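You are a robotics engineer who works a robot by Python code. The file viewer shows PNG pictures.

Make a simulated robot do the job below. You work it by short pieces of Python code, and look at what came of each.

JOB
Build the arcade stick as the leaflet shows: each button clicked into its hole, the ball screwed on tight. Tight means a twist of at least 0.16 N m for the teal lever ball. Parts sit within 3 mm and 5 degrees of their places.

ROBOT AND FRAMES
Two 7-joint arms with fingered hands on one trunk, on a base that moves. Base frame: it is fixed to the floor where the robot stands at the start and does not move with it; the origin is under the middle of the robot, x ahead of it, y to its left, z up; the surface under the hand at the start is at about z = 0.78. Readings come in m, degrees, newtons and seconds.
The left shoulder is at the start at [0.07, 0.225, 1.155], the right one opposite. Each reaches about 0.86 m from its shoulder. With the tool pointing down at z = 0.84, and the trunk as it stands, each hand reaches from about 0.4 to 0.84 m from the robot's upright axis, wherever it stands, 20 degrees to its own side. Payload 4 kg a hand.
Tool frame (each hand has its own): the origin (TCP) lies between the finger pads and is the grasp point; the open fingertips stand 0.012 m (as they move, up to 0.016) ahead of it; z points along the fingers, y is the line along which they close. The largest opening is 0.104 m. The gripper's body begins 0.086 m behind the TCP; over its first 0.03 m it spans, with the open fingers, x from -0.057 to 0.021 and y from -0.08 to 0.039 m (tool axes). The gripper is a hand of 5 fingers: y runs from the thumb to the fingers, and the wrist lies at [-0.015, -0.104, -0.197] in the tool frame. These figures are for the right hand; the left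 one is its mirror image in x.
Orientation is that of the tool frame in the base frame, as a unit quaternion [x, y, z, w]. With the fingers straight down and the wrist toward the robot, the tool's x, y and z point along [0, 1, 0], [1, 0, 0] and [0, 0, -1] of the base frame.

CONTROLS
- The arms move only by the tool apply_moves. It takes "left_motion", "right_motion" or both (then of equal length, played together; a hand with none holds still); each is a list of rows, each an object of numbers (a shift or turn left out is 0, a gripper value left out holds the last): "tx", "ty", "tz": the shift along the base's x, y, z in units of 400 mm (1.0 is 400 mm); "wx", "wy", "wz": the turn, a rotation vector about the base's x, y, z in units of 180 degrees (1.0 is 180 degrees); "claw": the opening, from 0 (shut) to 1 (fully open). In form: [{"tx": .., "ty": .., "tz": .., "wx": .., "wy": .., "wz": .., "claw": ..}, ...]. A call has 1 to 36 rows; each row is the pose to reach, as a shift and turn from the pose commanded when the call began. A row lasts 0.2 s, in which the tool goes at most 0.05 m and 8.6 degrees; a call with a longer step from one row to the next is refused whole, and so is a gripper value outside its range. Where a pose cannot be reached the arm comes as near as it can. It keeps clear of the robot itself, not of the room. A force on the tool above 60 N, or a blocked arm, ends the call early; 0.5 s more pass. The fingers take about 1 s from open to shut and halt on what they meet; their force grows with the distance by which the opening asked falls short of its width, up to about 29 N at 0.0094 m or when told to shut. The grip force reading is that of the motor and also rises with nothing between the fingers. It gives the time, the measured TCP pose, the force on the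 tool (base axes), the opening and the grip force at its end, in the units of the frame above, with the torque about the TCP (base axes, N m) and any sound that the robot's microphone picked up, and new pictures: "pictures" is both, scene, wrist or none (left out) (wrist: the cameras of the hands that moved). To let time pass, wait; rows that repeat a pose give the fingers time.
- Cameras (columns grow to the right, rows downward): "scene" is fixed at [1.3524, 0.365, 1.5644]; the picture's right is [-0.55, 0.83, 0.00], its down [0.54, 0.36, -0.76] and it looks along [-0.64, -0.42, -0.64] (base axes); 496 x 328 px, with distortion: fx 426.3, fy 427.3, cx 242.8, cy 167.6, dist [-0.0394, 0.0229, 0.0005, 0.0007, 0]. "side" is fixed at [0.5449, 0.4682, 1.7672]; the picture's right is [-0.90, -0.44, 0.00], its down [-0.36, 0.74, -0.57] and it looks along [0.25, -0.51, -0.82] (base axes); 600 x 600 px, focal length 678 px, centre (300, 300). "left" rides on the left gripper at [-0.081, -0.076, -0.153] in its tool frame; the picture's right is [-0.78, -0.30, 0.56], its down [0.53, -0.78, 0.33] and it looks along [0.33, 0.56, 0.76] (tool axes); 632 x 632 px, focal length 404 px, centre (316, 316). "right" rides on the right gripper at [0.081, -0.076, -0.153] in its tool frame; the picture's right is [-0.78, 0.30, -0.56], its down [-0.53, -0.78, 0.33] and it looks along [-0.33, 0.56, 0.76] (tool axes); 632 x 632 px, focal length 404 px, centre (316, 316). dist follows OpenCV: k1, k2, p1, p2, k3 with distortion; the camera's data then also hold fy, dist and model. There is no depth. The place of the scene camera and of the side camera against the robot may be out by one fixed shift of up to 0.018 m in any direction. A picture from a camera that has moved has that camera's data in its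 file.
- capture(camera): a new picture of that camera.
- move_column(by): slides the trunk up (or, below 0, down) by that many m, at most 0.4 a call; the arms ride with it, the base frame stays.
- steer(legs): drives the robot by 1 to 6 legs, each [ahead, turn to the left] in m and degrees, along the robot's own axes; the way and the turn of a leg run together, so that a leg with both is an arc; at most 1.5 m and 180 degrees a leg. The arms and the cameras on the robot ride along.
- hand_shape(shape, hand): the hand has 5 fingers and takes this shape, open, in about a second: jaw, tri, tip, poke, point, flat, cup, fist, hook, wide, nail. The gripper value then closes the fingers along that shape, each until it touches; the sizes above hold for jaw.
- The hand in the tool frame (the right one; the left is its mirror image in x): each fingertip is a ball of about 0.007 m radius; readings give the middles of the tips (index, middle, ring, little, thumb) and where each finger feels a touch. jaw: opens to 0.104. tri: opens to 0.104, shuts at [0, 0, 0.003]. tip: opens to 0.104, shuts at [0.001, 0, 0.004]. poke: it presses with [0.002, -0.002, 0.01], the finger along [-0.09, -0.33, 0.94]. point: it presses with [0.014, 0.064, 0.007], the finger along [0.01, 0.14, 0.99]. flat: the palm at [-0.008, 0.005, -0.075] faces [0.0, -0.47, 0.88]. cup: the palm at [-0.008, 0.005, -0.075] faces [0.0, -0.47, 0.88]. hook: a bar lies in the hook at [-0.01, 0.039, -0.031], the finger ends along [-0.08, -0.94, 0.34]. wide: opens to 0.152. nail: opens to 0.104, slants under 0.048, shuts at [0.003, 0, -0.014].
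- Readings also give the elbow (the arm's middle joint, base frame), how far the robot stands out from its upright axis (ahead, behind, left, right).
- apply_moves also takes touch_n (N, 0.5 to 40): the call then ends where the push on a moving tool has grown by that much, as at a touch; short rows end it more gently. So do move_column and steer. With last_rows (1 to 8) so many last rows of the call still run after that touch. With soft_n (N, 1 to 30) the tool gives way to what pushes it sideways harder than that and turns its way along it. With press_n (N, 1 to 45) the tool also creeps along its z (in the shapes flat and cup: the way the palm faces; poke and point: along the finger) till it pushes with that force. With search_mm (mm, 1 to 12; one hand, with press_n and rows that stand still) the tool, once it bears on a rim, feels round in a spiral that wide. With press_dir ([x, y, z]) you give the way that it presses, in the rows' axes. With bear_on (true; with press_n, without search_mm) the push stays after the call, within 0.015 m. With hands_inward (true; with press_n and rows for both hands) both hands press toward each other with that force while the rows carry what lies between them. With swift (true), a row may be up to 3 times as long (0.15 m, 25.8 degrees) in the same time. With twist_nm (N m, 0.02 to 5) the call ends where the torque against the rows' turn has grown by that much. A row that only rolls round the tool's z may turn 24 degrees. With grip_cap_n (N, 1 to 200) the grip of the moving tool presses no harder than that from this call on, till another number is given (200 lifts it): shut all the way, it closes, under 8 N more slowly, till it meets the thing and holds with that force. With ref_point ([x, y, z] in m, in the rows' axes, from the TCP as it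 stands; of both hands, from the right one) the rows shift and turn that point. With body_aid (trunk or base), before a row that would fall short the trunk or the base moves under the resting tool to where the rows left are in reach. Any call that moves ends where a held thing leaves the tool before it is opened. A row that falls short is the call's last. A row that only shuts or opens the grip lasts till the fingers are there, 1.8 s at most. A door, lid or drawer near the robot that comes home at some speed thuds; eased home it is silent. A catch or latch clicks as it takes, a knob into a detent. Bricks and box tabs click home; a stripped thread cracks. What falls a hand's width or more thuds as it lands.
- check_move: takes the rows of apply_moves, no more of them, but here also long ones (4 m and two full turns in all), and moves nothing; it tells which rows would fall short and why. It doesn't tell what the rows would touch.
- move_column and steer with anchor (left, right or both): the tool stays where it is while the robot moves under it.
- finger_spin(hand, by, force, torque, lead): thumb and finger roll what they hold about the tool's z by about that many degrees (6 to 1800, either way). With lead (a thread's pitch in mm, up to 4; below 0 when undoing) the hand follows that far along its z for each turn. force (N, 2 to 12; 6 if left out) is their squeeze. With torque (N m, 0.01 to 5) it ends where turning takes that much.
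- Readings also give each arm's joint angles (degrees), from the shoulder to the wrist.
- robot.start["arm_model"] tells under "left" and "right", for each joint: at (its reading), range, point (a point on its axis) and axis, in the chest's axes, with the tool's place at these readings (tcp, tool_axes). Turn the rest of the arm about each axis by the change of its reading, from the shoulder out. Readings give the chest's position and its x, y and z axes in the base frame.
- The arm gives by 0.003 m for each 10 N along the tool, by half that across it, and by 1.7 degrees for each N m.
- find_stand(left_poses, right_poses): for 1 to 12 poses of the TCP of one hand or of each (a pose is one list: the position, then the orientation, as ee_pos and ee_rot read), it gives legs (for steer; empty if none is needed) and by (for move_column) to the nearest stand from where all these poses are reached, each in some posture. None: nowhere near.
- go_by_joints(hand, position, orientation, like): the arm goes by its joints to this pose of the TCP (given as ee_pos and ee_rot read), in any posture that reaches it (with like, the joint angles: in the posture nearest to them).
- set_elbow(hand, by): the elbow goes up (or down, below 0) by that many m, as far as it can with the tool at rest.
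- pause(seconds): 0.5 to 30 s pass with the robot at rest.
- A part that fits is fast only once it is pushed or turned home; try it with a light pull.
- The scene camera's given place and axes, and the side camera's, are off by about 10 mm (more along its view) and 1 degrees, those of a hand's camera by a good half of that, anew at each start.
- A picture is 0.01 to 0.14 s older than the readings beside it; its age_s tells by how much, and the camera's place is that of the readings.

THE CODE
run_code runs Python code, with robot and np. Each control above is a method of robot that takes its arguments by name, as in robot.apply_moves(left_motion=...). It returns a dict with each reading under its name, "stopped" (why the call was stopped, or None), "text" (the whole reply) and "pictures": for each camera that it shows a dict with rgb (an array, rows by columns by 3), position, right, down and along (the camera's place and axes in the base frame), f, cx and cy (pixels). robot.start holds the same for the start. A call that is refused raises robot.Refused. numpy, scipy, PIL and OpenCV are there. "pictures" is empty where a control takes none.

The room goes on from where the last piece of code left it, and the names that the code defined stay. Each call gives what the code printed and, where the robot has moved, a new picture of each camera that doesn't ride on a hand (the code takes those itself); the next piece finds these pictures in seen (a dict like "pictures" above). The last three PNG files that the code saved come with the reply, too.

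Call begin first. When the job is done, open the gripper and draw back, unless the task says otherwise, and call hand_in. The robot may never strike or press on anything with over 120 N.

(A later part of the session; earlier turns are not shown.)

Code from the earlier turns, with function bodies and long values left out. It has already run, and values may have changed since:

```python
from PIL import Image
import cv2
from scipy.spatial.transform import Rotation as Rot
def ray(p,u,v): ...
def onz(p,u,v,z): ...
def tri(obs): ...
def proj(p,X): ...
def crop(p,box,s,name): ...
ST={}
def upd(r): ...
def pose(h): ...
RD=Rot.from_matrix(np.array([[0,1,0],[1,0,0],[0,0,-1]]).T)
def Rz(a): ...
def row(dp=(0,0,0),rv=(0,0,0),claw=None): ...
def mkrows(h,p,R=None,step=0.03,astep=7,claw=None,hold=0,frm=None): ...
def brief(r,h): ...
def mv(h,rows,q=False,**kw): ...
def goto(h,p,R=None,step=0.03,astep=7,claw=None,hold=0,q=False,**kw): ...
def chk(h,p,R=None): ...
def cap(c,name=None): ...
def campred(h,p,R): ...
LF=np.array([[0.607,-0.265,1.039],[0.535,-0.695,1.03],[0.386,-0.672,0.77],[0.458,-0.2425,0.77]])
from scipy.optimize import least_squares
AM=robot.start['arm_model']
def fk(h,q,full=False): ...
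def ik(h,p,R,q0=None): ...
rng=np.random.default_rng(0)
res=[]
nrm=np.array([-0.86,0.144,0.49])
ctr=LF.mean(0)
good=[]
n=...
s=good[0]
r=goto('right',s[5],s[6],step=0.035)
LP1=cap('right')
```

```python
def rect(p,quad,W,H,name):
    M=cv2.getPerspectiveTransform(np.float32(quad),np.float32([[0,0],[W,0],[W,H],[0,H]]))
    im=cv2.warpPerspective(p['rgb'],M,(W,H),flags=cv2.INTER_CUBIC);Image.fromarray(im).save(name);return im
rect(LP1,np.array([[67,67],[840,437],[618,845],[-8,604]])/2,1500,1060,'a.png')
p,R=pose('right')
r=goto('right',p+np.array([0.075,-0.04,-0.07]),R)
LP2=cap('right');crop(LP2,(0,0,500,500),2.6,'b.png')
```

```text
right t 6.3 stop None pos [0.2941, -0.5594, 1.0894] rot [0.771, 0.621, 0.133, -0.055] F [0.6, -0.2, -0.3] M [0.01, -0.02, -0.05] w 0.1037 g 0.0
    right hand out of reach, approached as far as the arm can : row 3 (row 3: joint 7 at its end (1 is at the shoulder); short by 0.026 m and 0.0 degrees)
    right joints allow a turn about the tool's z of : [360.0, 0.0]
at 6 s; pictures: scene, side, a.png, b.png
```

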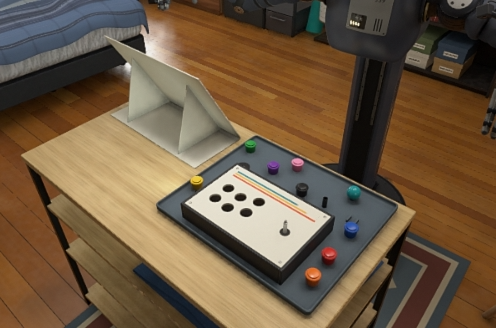

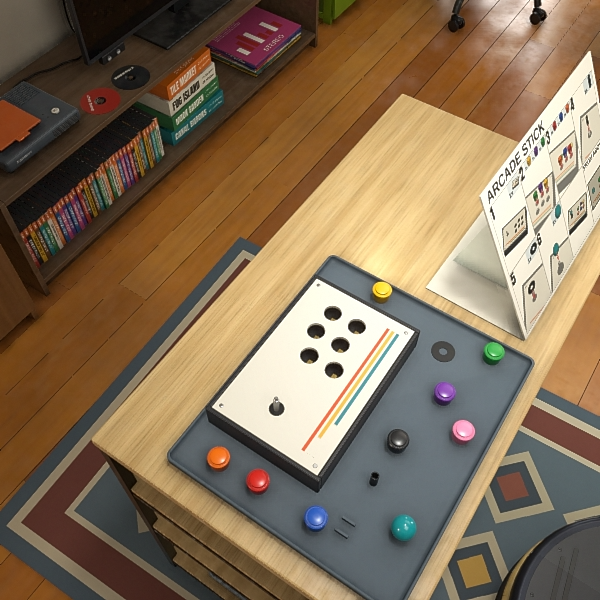

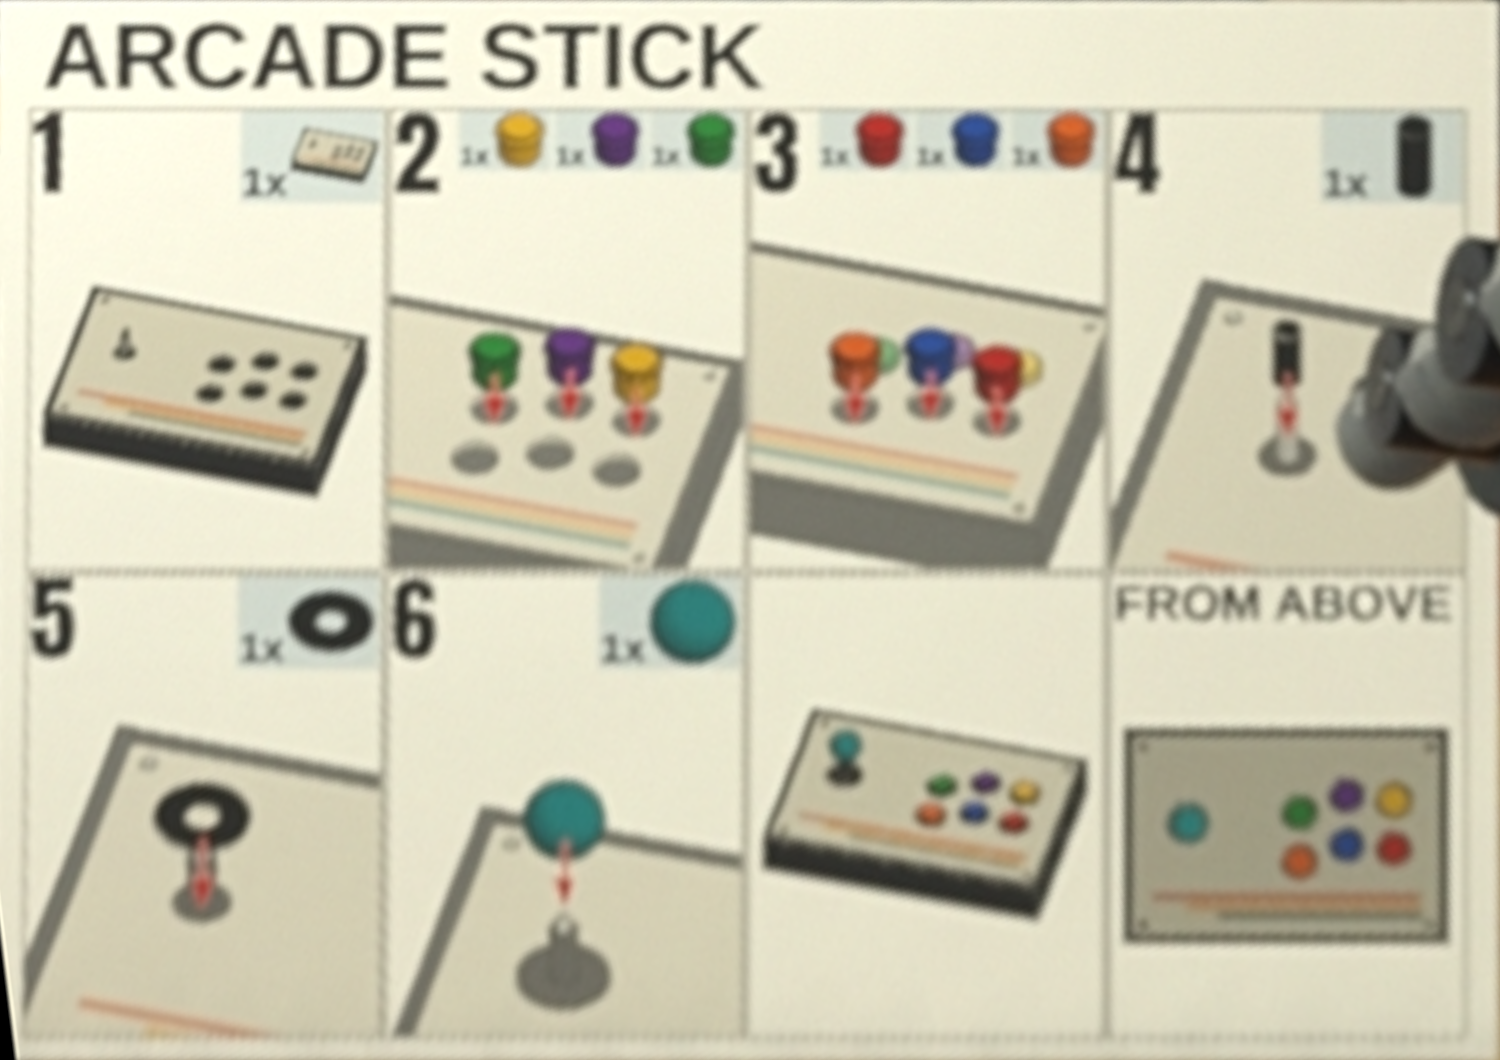

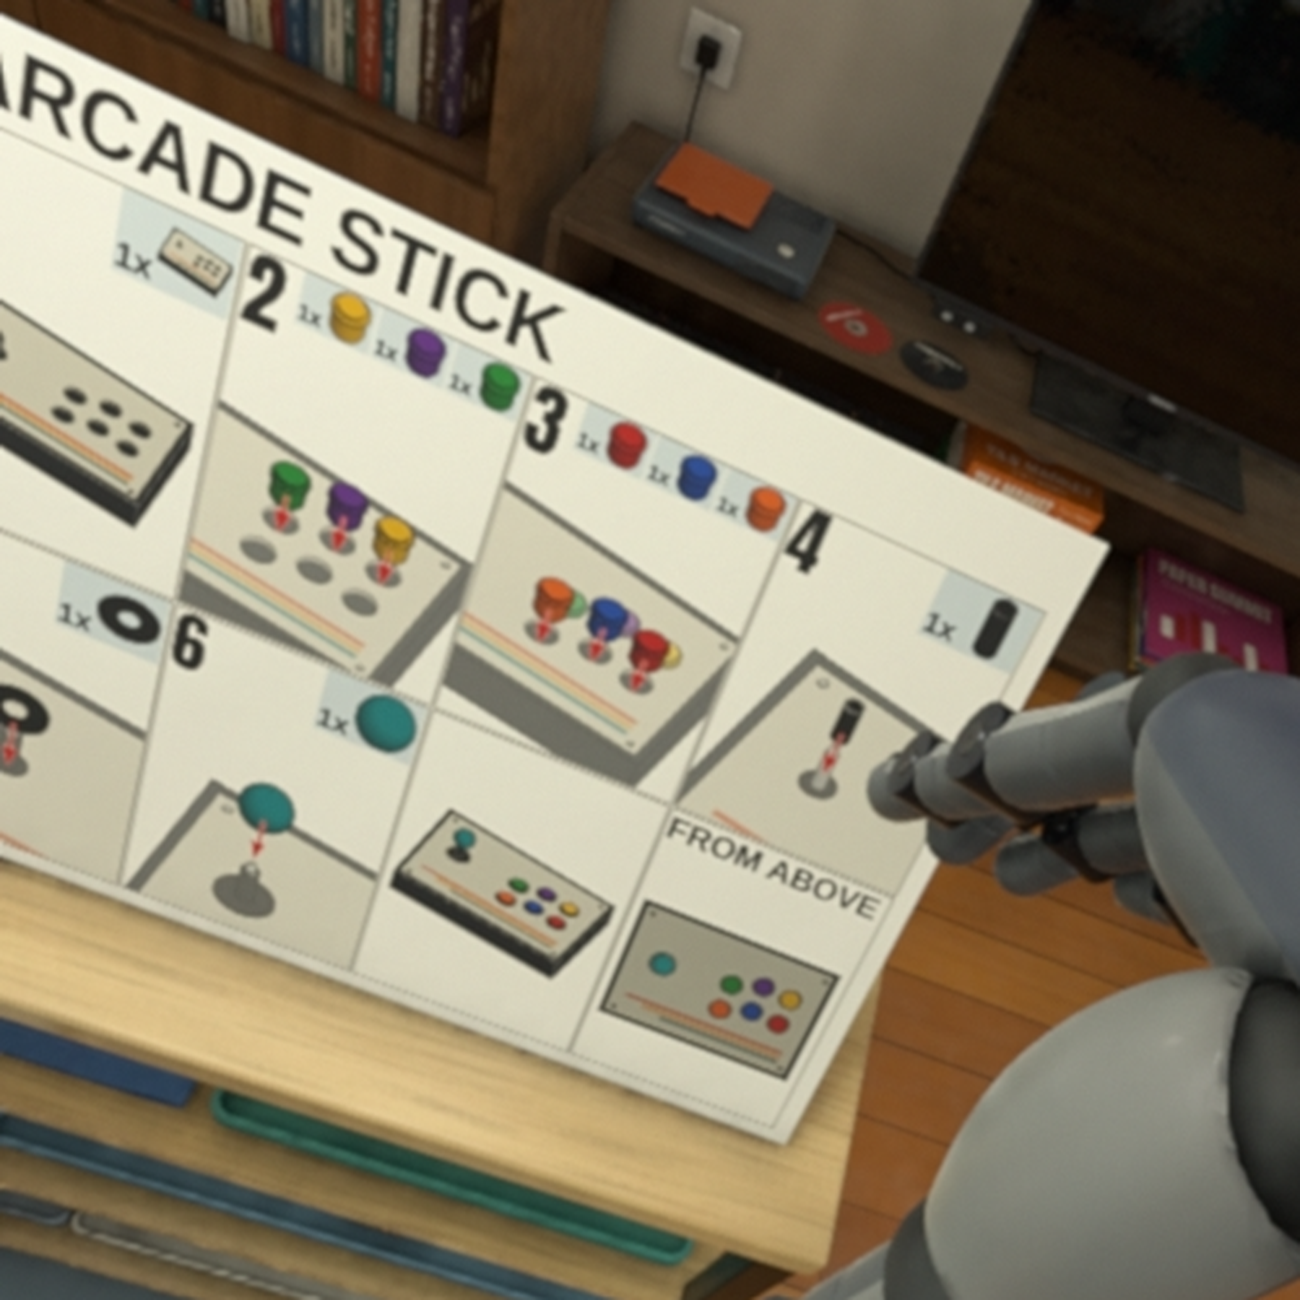

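```python
r=goto('right',good[0][5],good[0][6])
r=goto('right',(0.546,-0.05,1.06),RD,step=0.035)
print(r['right_joint angles'],r['right_elbow'])
VIEWS=[]
def view(h,name=None):
    r=robot.capture(camera=h);p=r['pictures'][h]
    p['hand']=h;p['tcp']=pose(h)
    VIEWS.append(p)
    if name: Image.fromarray(p['rgb']).save(name)
    return p
v=view('right','a.png')
print({k:v for k,v in robot.capture(camera='right').items() if k!='pictures'})
sd=cap('side');sc=cap('scene')
pts={'green':((493,351),(250,145)),'purple':((444,391),(273,166)),'yellow':((382,290),(196,180)),'pink':((463,430),(297,162)),'black':((398,439),(302,187)),'blue':((316,517),(351,227)),'red':((258,479),(329,253)),'orange':((218,456),(313,275)),'ball':((403,528),(353,192)),'sleeve':((374,476),(325,198)),'washer':((443,351),(243,166)),'shaft':((276,399),(285,221)),
'h_g':((309,355),(246,212)),'h_p':((316,331),(227,207)),'h_y':((333,313),(215,198)),'h_o':((334,370),(259,202)),'h_b':((340,345),(240,197)),'h_r':((357,326),(228,188))}
P0={}
for k,(a,b) in pts.items():
    P0[k],e=tri([(sd,*a),(sc,*b)]);print(k,P0[k].round(4),e)
```

```text
right t 7.2 stop None pos [0.2559, -0.542, 1.1239] rot [0.771, 0.621, 0.134, -0.053] F [0.1, 0.0, 0.3] M [-0.01, 0.0, -0.02] w 0.1037 g 0.0
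    right joints allow a turn about the tool's z of : [360.0, 0.0]
right t 11.7 stop None pos [0.5494, -0.0511, 1.0598] rot [0.706, 0.708, 0.003, -0.004] F [0.4, 0.5, 1.1] M [0.0, -0.01, 0.03] w 0.1037 g 0.2
    right joints allow a turn about the tool's z of : [140.0, -50.0]
[114.4, 27.8, -101.5, 106.0, -105.8, 76.2, -98.6] [0.3455, -0.3612, 1.2746]
{'stopped': None, 'text': 'taken', 'taken': ''}
green [ 0.5038 -0.1749  0.8025] [0.0006, 0.0006]
purple [ 0.5523 -0.068   0.8057] [0.0001, 0.0001]
yellow [ 0.7139 -0.2106  0.8021] [0.0012, 0.0012]
pink [ 0.5049 -0.0174  0.8095] [0.0014, 0.0014]
black [0.5882 0.0407 0.8101] [0.0001, 0.0001]
blue [0.6495 0.2015 0.8125] [0.0008, 0.0008]
red [0.7481 0.1898 0.8125] [0.002, 0.002]
orange [0.8182 0.1849 0.8099] [0.0029, 0.0029]
ball [0.5343 0.1604 0.8117] [0.0011, 0.0011]
sleeve [0.5986 0.111  0.8161] [0.0007, 0.0007]
washer [ 0.5783 -0.1501  0.7851] [0.0007, 0.0007]
shaft [0.7681 0.087  0.8705] [0.0003, 0.0003]
h_g [ 0.7646 -0.0182  0.8357] [0.0002, 0.0002]
h_p [ 0.7742 -0.0657  0.833 ] [0.0005, 0.0005]
h_y [ 0.764  -0.1097  0.8316] [0.0001, 0.0001]
h_o [ 0.7182 -0.0112  0.8346] [0.0004, 0.0004]
h_b [ 0.7285 -0.0588  0.833 ] [0.0007, 0.0007]
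h_r [ 0.7181 -0.1029  0.833 ] [0.0, 0.0]
at 12 s; pictures: scene, side, a.png
```

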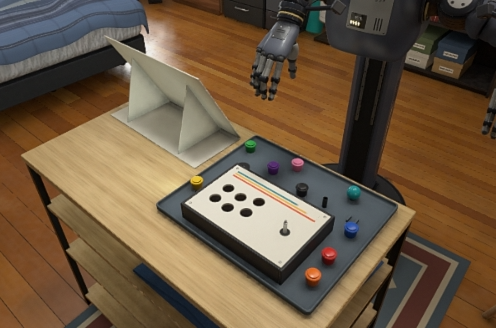

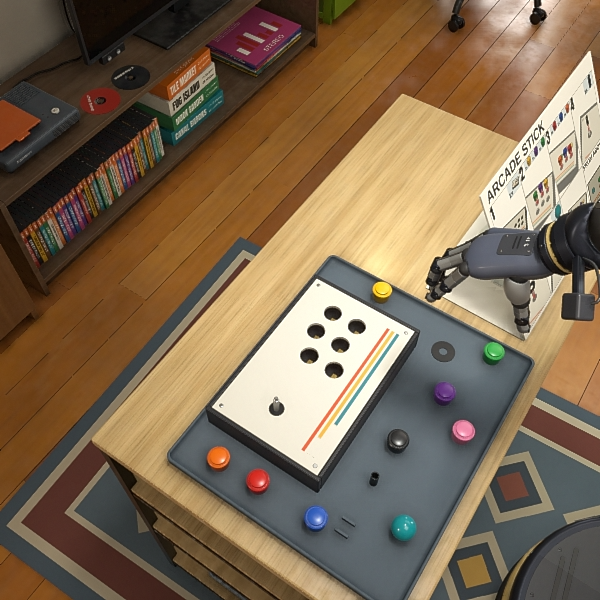

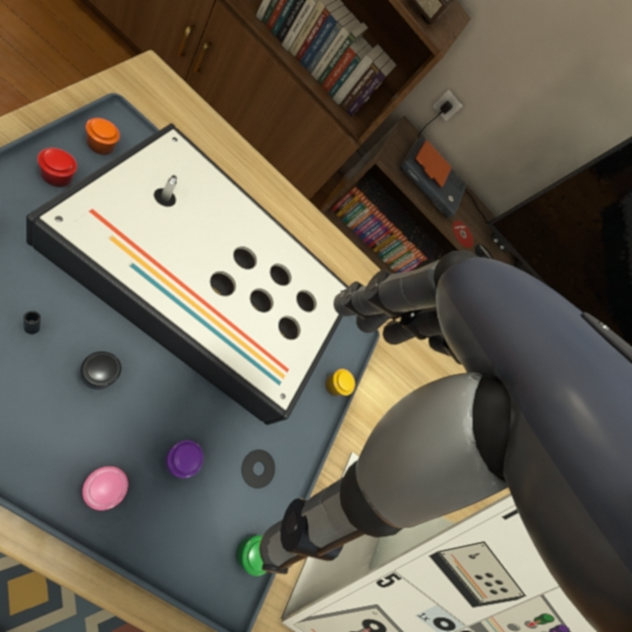

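```python
for uv in [(420,600),(520,415),(92,440),(403,94),(600,262)]: print(uv,onz(sd,*uv,0.78).round(3))
for uv in [(416,211),(22,155),(300,328)]: print(uv,onz(sc,*uv,0.78).round(3))
for uv in [(497,598),(520,555),(560,527),(598,515)]: print('base',uv,onz(sd,*uv,0.2).round(3),onz(sd,*uv,0.1).round(3))
def P7(p,R): return list(map(float,p))+list(map(float,R.as_quat()))
r=robot.find_stand(left_poses=[P7((0.818,0.185,0.81),RD),P7((0.72,-0.01,0.86),Rz(-25)*RD),P7((0.768,0.087,0.9),RD)],right_poses=[P7((0.765,-0.018,0.86),RD),P7((0.714,-0.21,0.81),Rz(-40)*RD),P7((0.504,-0.175,0.81),RD),P7((0.768,0.087,0.9),RD)])
print(r['text'])
```

```text
(420, 600) [0.479 0.231 0.78 ]
(520, 415) [ 0.43  -0.094  0.78 ]
(92, 440) [1.015 0.235 0.78 ]
(403, 94) [ 0.876 -0.743  0.78 ]
(600, 262) [ 0.381 -0.458  0.78 ]
(416, 211) [0.476 0.313 0.78 ]
(22, 155) [ 0.897 -0.732  0.78 ]
(300, 328) [0.925 0.216 0.78 ]
base (497, 598) [0.292 0.016 0.2  ] [ 0.276 -0.012  0.1  ]
base (520, 555) [ 0.272 -0.093  0.2  ] [ 0.254 -0.129  0.1  ]
base (560, 527) [ 0.206 -0.193  0.2  ] [ 0.184 -0.235  0.1  ]
base (598, 515) [ 0.134 -0.258  0.2  ] [ 0.108 -0.304  0.1  ]
legs: [[0.0, 45.0], [0.2121, 0.0], [0.0, -60.0]]
by: 0.0
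at 12 s; pictures: scene, side
```

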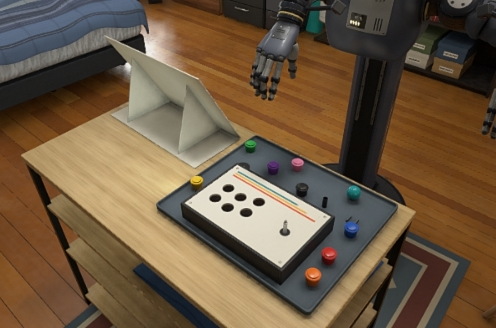

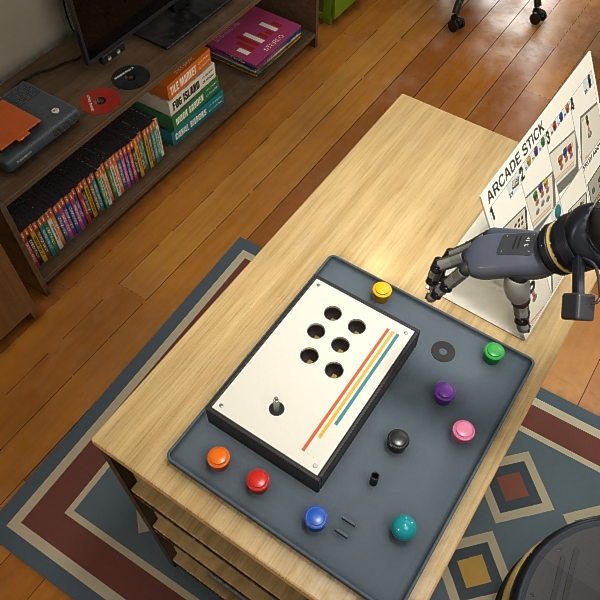

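```python
r=upd(robot.steer(legs=[[0.09,0]]));print(r['text'])
```

```text
time: 13.4
left_ee_pos: [0.5563, 0.3942, 1.0817]
left_ee_rot: [0.706, 0.708, 0.0, -0.001]
left_wrist_force: [-1.0, -0.5, 0.4]
left_moment: [0.0, -0.03, -0.02]
left_width: 0.1037
left_grip_force: 0.0
left_shape: jaw
left_fingertips: [[-0.0067, 0.0579, 0.0026], [0.0098, 0.0591, 0.0039], [0.0284, 0.0596, -0.0002], [0.0431, 0.0573, -0.0187], [-0.0002, -0.0591, 0.0019]]
left_joint angles: [39.7, 71.2, -5.9, 117.7, 71.9, -96.1, 28.2]
left_elbow: [0.2449, 0.5376, 1.0849]
right_ee_pos: [0.6359, -0.0483, 1.0612]
right_ee_rot: [0.706, 0.708, 0.003, -0.001]
right_wrist_force: [0.2, 0.2, -0.8]
right_moment: [0.01, -0.01, 0.01]
right_width: 0.1037
right_grip_force: 0.1
right_shape: jaw
right_fingertips: [[0.0057, 0.0585, 0.0027], [-0.0109, 0.0594, 0.004], [-0.0287, 0.0584, 0.0], [-0.0429, 0.0571, -0.0189], [0.0001, -0.0582, 0.0018]]
right_joint angles: [114.4, 27.6, -101.6, 105.9, -105.8, 76.4, -98.6]
right_elbow: [0.4374, -0.3575, 1.278]
trunk travel left (down, up): [-0.65, 0.29]
robot x, y, heading: [0.0901, -0.0006, 0.1]
stands out: [0.623, 0.27, 0.613, 0.427]
chest position: [0.088, -0.0, 1.1584]
chest axes: [[1.0, 0.0036, 0.001], [-0.0036, 1.0, -0.0001], [-0.001, 0.0001, 1.0]]
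at 13 s; pictures: scene, side
```

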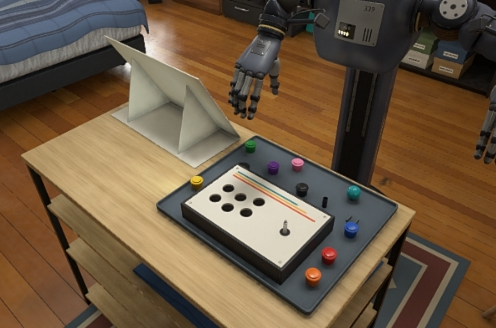

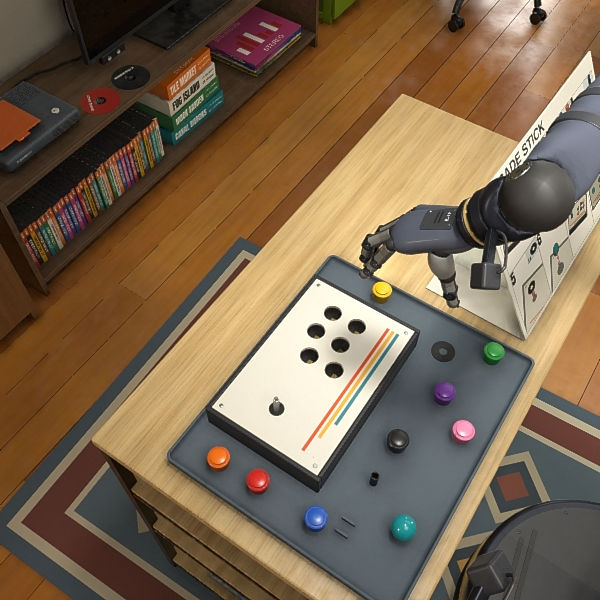

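```python
def RT(yaw=0,pit=0,rol=0): return Rz(yaw)*Rot.from_euler('y',-pit,degrees=True)*Rot.from_euler('x',rol,degrees=True)*RD
VIEWS=[]
def sheet(ims,name,cols=3,s=1.0):
    ims=[Image.fromarray(i['rgb'] if isinstance(i,dict) else i) if not isinstance(i,Image.Image) else i for i in ims]
    w=max(i.width for i in ims);h=max(i.height for i in ims);rows=(len(ims)+cols-1)//cols
    S=Image.new('RGB',(w*cols,h*rows))
    for k,i in enumerate(ims): S.paste(i,((k%cols)*w,(k//cols)*h))
    S=S.resize((int(S.width*s),int(S.height*s)),Image.LANCZOS);S.save(name)
view('right')
for p,R in [((0.70,-0.10,0.97),RT(0)),((0.72,-0.10,0.93),RT(30)),((0.70,-0.05,1.0),RT(55)),((0.68,-0.08,0.95),RT(-30)),((0.66,-0.03,0.98),RT(-55))]:
    r=goto('right',p,R,hold=2);print(r['right_joint angles'],r['right_elbow'])
    view('right')
sheet(VIEWS,'a.png')
```

```text
right t 15.0 stop None pos [0.702, -0.0987, 0.9705] rot [0.706, 0.708, 0.002, -0.001] F [-0.5, 0.8, 0.2] M [0.01, -0.02, -0.03] w 0.1037 g 0.0
    left_mean force : [-0.41, -0.04, 0.57]
    right_mean force : [0.42, 0.07, 0.26]
    right joints allow a turn about the tool's z of : [130.0, -40.0]
[104.1, 31.6, -107.3, 98.0, -115.5, 65.0, -104.9] [0.4465, -0.3799, 1.2199]
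right t 17.6 stop None pos [0.7193, -0.1015, 0.9309] rot [0.502, 0.865, -0.003, 0.0] F [-0.3, 0.4, -0.4] M [0.01, -0.02, 0.04] w 0.1037 g 0.1
    left_mean force : [-0.07, 0.2, -0.31]
    right_mean force : [-0.18, 0.07, 0.14]
    right joints allow a turn about the tool's z of : [150.0, -10.0]
[97.9, 35.0, -107.3, 90.0, -103.6, 44.8, -146.1] [0.444, -0.3956, 1.1926]
right t 18.6 stop None pos [0.7065, -0.0654, 0.9803] rot [0.363, 0.932, -0.001, 0.0] F [-0.9, -0.1, -0.4] M [0.02, 0.02, 0.01] w 0.1037 g 0.1
    right hand out of reach, approached as far as the arm can : row 3 (row 3: joint 7 at its end (1 is at the shoulder); short by 0.004 m and 1.0 degrees)
    right joints allow a turn about the tool's z of : [160.0, 0.0]
[96.0, 33.5, -95.4, 87.1, -89.6, 51.5, -172.4] [0.4468, -0.3898, 1.1816]
right t 21.5 stop None pos [0.6784, -0.0792, 0.9512] rot [0.866, 0.501, 0.0, 0.004] F [0.0, 0.0, -0.1] M [0.02, 0.0, 0.03] w 0.1037 g 0.1
    left_mean force : [-0.6, 0.19, -0.25]
    right_mean force : [0.46, -0.29, 0.0]
    right joints allow a turn about the tool's z of : [110.0, -80.0]
[98.2, 21.6, -102.5, 95.8, -119.4, 89.8, -73.8] [0.4725, -0.3277, 1.1978]
right t 23.0 stop None pos [0.6609, -0.0305, 0.98] rot [0.953, 0.302, 0.001, -0.002] F [-1.2, -0.3, 0.0] M [0.0, -0.02, -0.02] w 0.1037 g 0.0
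    left_mean force : [0.27, 0.3, 0.16]
    right_mean force : [0.06, -0.21, -0.17]
    right joints allow a turn about the tool's z of : [80.0, -110.0]
[101.0, 7.3, -100.8, 82.9, -106.9, 105.2, -52.9] [0.4851, -0.2446, 1.2106]
at 23 s; pictures: scene, side, a.png
```

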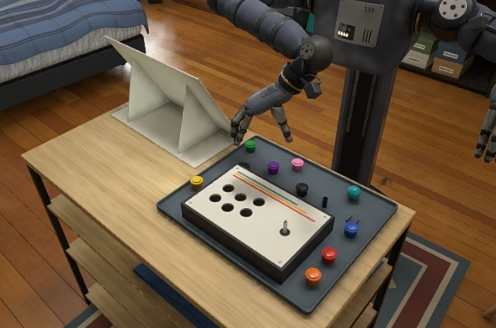

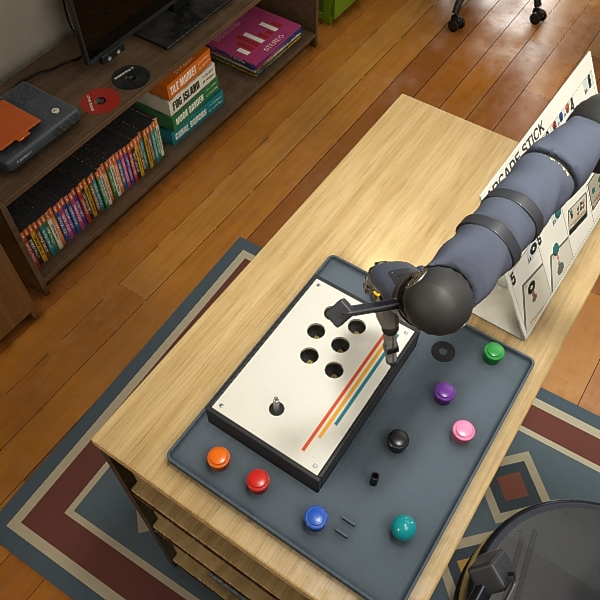

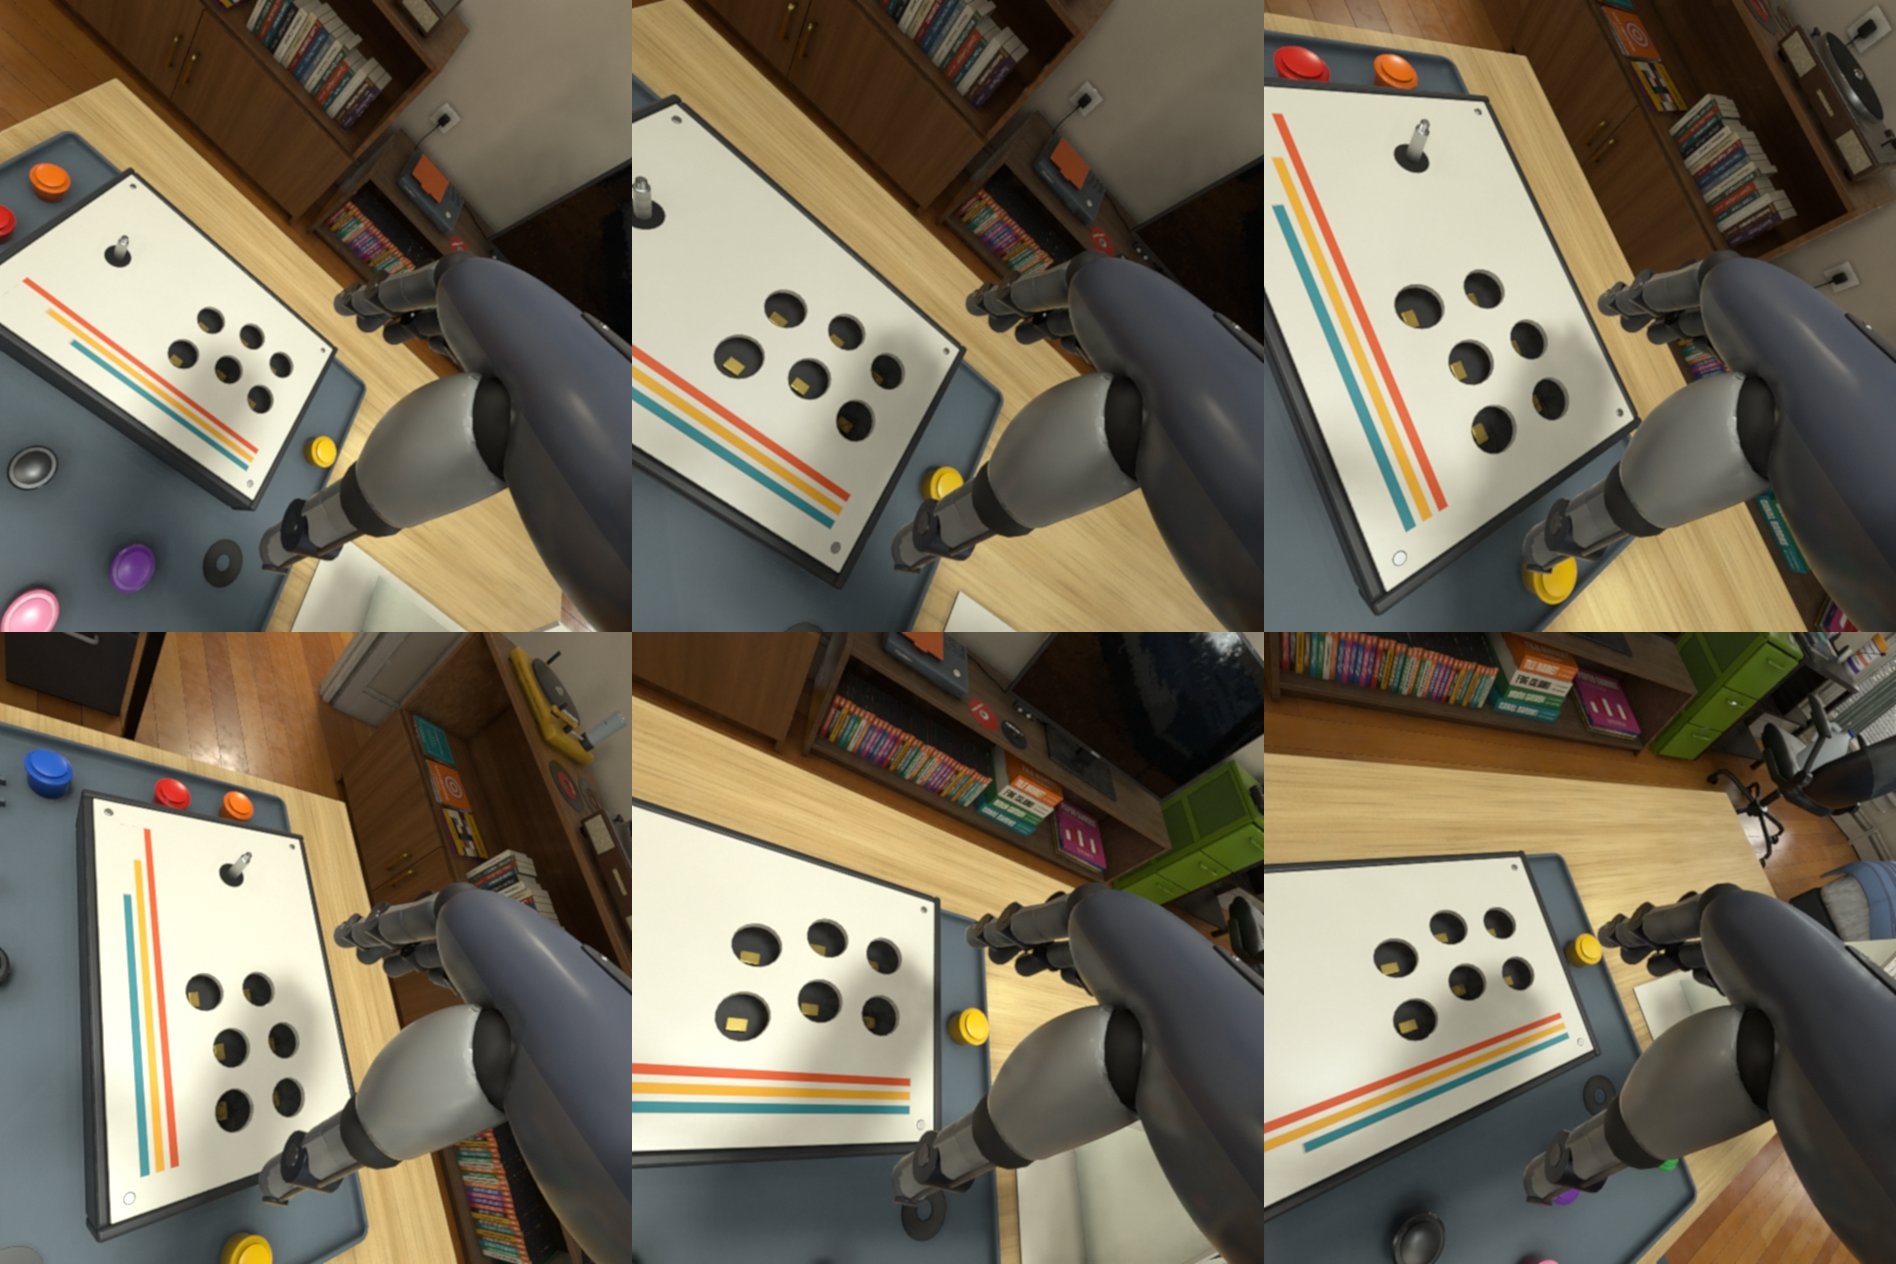

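```python
for p,R in [((0.72,-0.05,0.90),RT(-20)),((0.74,-0.06,0.96),RT(-10,20,0)),((0.70,-0.02,0.95),RT(0,-15,15)),((0.72,-0.13,1.0),RT(0,0,-20)),((0.72,-0.03,0.94),RT(10))]:
    r=goto('right',p,R,hold=2,q=True);print(r['stopped'],r['right_ee_pos'],r['right_joint angles'],r['right_elbow'])
    view('right')
sheet(VIEWS[6:],'a.png',s=0.8)
```

```text
None [0.7192, -0.0496, 0.8972] [95.1, 16.1, -107.9, 84.6, -121.4, 75.7, -82.9] [0.4795, -0.2952, 1.1745]
None [0.7408, -0.0618, 0.9606] [101.2, 20.6, -112.2, 97.2, -141.3, 74.3, -76.8] [0.4713, -0.3219, 1.2062]
None [0.6998, -0.0196, 0.9503] [96.6, 23.6, -99.6, 83.1, -97.7, 62.1, -110.1] [0.4684, -0.3388, 1.1831]
None [0.7197, -0.1291, 1.0015] [109.8, 23.0, -112.0, 90.2, -113.6, 77.3, -115.2] [0.4565, -0.3346, 1.2538]
None [0.7219, -0.0296, 0.941] [99.0, 21.7, -106.7, 88.1, -116.2, 58.7, -111.7] [0.4705, -0.3294, 1.197]
at 31 s; pictures: scene, side, a.png
```

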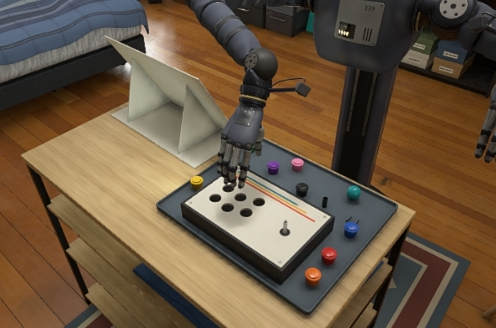

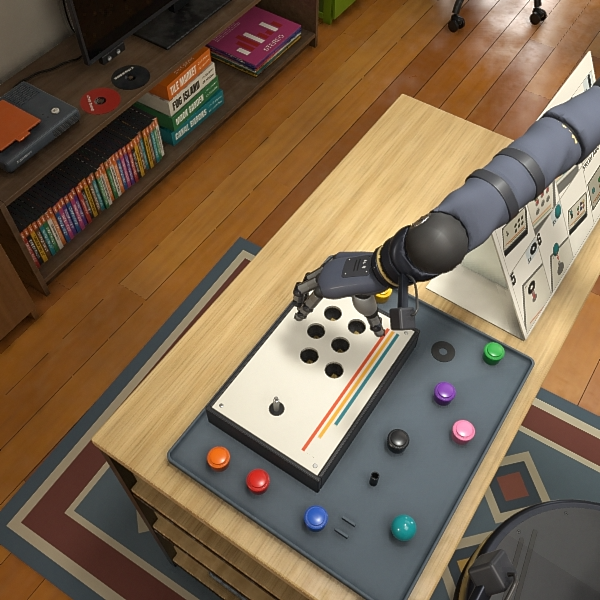

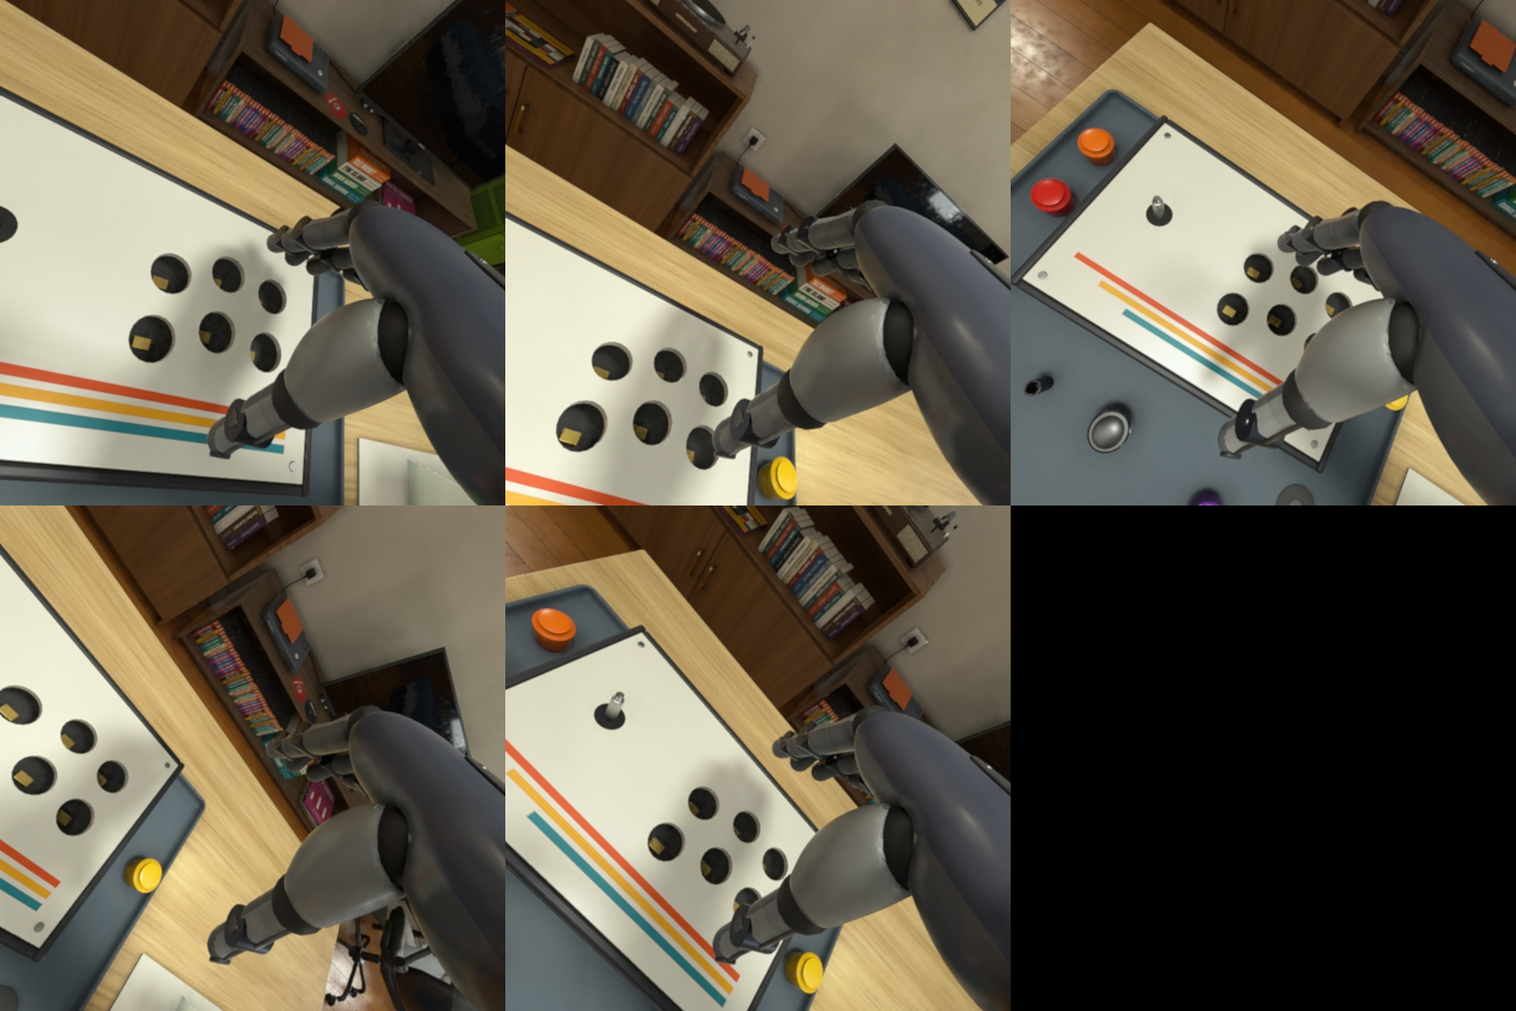

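```python
from scipy.ndimage import map_coordinates, gaussian_filter1d
def ortho(p,c,z,half,res):
    n=int(round(2*half/res))+1
    a=np.linspace(half,-half,n)
    X,Y=np.meshgrid(c[0]+a,c[1]+a,indexing='ij')
    uv=proj(p,np.stack([X,Y,np.full_like(X,z)],-1))
    return cv2.remap(p['rgb'],uv[...,0].astype('f4')-0.5,uv[...,1].astype('f4')-0.5,cv2.INTER_CUBIC)
def samp(img,uv): return map_coordinates(img,[uv[...,1]-0.5,uv[...,0]-0.5],order=1,mode='nearest')
def fitc(P,r=None,fs=0.0002):
    c0=P.mean(0)
    if r is None:
        s=least_squares(lambda x:np.linalg.norm(P-x[:2],axis=1)-x[2],np.r_[c0,0.012],loss='cauchy',f_scale=fs);return s.x[:2],s.x[2],s.fun
    s=least_squares(lambda x:np.linalg.norm(P-x,axis=1)-r,c0,loss='cauchy',f_scale=fs);return s.x,r,s.fun
def holefit(p,c,z,r0=0.0135,win=0.0045):
    g=p['rgb'].astype(float).mean(2);c=np.array(c[:2],float)
    th=np.linspace(0,2*np.pi,72,endpoint=False);D=np.stack([np.cos(th),np.sin(th)],1)
    for it in range(3):
        rr=np.arange(r0+win,r0-win,-0.0001)
        XY=c+D[:,None,:]*rr[None,:,None]
        uv=proj(p,np.concatenate([XY,np.full(XY.shape[:2]+(1,),z)],-1))
        if uv.min()<1 or uv.max()>p['rgb'].shape[0]-1: return None
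        I=samp(g,uv);pts=[]
        for k in range(len(th)):
            d=-gaussian_filter1d(I[k],3,order=1);out=I[k,:8].mean()
            if out<110: continue
            pk=[j for j in range(1,len(d)-1) if d[j]>=d[j-1] and d[j]>d[j+1] and d[j]>0.012*out]
            if not pk: continue
            j=pk[0];pts.append(c+D[k]*rr[j])
        if len(pts)<50: return None
        c,r,e=fitc(np.array(pts));r0=r;win=0.003
    return c,r,(np.abs(e)<0.0004).sum()/72,np.array(pts)
HK=['h_g','h_p','h_y','h_o','h_b','h_r']
def blobc(p,c,z):
    im=ortho(p,c,z,0.03,0.0005).mean(2)
    k=np.zeros((71,71),'f4');cv2.circle(k,(35,35),34,1,-1);cv2.circle(k,(35,35),26,-1,-1);k[k>0]/=k[k>0].sum();k[k<0]/=-k[k<0].sum()
    s=cv2.filter2D(im.astype('f4'),-1,k)[25:-25,25:-25];i,j=np.unravel_index(s.argmax(),s.shape)
    return np.array([c[0]+0.03-(i+25)*0.0005,c[1]+0.03-(j+25)*0.0005])
OBS=[];tiles=[]
for vi,v in enumerate(VIEWS):
    o=[]
    for k in HK:
        f=holefit(v,blobc(v,P0[k],0.83),0.83)
        if f and f[2]>0.7:
            OBS.append((vi,k,proj(v,np.r_[f[0],0.83]),f[1]));o.append((k,(f[0]*1000).round(1).tolist(),round(f[1]*1000,2),round(f[2],2)))
    print(vi,o)
f=holefit(VIEWS[4],blobc(VIEWS[4],P0['h_g'],0.83),0.83)
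im=np.array(crop(VIEWS[4],(60,260,300,440),6,'a.png'))
for k in HK:
    f=holefit(VIEWS[4],blobc(VIEWS[4],P0[k],0.83),0.83)
    for q in proj(VIEWS[4],np.c_[f[3],np.full(len(f[3]),0.83)]): cv2.circle(im,(int((q[0]-60)*6),int((q[1]-260)*6)),1,(255,0,0),-1)
Image.fromarray(im).save('a.png')
```

```text
0 [('h_g', [759.3, -25.1], np.float64(14.86), np.float64(0.88)), ('h_p', [769.0, -72.4], np.float64(14.74), np.float64(0.78)), ('h_y', [758.3, -116.9], np.float64(14.75), np.float64(0.86)), ('h_o', [712.4, -18.0], np.float64(14.84), np.float64(0.86)), ('h_b', [722.1, -65.5], np.float64(14.8), np.float64(0.88)), ('h_r', [711.4, -109.9], np.float64(14.84), np.float64(0.89))]
1 [('h_g', [759.3, -21.6], np.float64(15.19), np.float64(0.9)), ('h_p', [769.0, -69.3], np.float64(15.19), np.float64(0.89)), ('h_y', [758.2, -114.2], np.float64(15.16), np.float64(0.88)), ('h_o', [712.0, -14.4], np.float64(15.26), np.float64(0.97)), ('h_b', [721.8, -62.2], np.float64(15.23), np.float64(0.94)), ('h_r', [710.9, -107.0], np.float64(15.17), np.float64(0.92))]
2 [('h_g', [764.7, -19.8], np.float64(15.27), np.float64(0.97)), ('h_p', [774.6, -67.8], np.float64(15.28), np.float64(0.94)), ('h_y', [763.7, -112.6], np.float64(15.31), np.float64(0.96)), ('h_o', [717.3, -12.6], np.float64(15.33), np.float64(0.99)), ('h_b', [727.0, -60.5], np.float64(15.35), np.float64(0.97)), ('h_r', [716.2, -105.3], np.float64(15.4), np.float64(0.88))]
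3 [('h_g', [768.9, -20.2], np.float64(15.11), np.float64(0.89)), ('h_p', [778.6, -67.9], np.float64(15.1), np.float64(0.94)), ('h_y', [767.7, -112.6], np.float64(15.19), np.float64(0.94)), ('h_o', [721.5, -13.0], np.float64(15.19), np.float64(0.94)), ('h_b', [731.2, -60.6], np.float64(15.15), np.float64(0.86)), ('h_r', [720.3, -105.5], np.float64(15.19), np.float64(0.82))]
4 [('h_g', [755.4, -21.2], np.float64(15.28), np.float64(0.97)), ('h_p', [765.0, -69.1], np.float64(15.23), np.float64(0.99)), ('h_y', [754.1, -114.0], np.float64(15.2), np.float64(0.92)), ('h_o', [708.0, -14.1], np.float64(15.33), np.float64(0.92)), ('h_b', [717.7, -62.0], np.float64(15.28), np.float64(0.92)), ('h_r', [706.8, -107.0], np.float64(15.24), np.float64(0.88))]
5 [('h_g', [753.5, -19.0], np.float64(15.15), np.float64(1.0)), ('h_p', [763.1, -66.6], np.float64(15.08), np.float64(0.97)), ('h_y', [752.2, -111.2], np.float64(15.02), np.float64(0.97)), ('h_o', [706.3, -12.1], np.float64(15.15), np.float64(0.85)), ('h_b', [716.0, -59.7], np.float64(15.08), np.float64(1.0)), ('h_r', [705.0, -104.3], np.float64(15.12), np.float64(0.93))]
6 [('h_g', [756.9, -22.5], np.float64(15.48), np.float64(1.0)), ('h_p', [766.6, -70.9], np.float64(15.44), np.float64(0.93)), ('h_y', [755.5, -116.4], np.float64(15.42), np.float64(1.0)), ('h_o', [709.0, -15.3], np.float64(15.54), np.float64(0.92)), ('h_b', [718.7, -63.8], np.float64(15.5), np.float64(0.92)), ('h_r', [707.6, -109.2], np.float64(15.54), np.float64(0.92))]
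7 [('h_g', [759.0, -22.1], np.float64(15.31), np.float64(0.97)), ('h_p', [768.7, -70.0], np.float64(15.27), np.float64(0.9)), ('h_y', [757.8, -114.8], np.float64(15.24), np.float64(0.96)), ('h_o', [711.7, -15.0], np.float64(15.38), np.float64(0.9)), ('h_b', [721.4, -62.8], np.float64(15.32), np.float64(1.0)), ('h_r', [710.5, -107.7], np.float64(15.4), np.float64(0.74))]
8 [('h_g', [759.4, -23.9], np.float64(15.02), np.float64(0.81)), ('h_p', [769.3, -71.8], np.float64(15.11), np.float64(0.76)), ('h_o', [711.9, -16.6], np.float64(14.87), np.float64(0.97)), ('h_b', [721.8, -64.7], np.float64(15.0), np.float64(0.85))]
9 [('h_p', [770.2, -69.5], np.float64(15.36), np.float64(1.0)), ('h_y', [759.3, -114.5], np.float64(15.31), np.float64(0.9)), ('h_b', [722.7, -62.3], np.float64(15.41), np.float64(0.97)), ('h_r', [711.7, -107.3], np.float64(15.34), np.float64(0.94))]
10 [('h_g', [761.2, -24.0], np.float64(15.24), np.float64(0.97)), ('h_p', [770.9, -72.0], np.float64(15.25), np.float64(0.93)), ('h_y', [760.1, -116.9], np.float64(15.2), np.float64(0.93)), ('h_o', [713.8, -16.9], np.float64(15.27), np.float64(0.85)), ('h_b', [723.5, -64.9], np.float64(15.31), np.float64(0.93))]
at 31 s; pictures: a.png
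```

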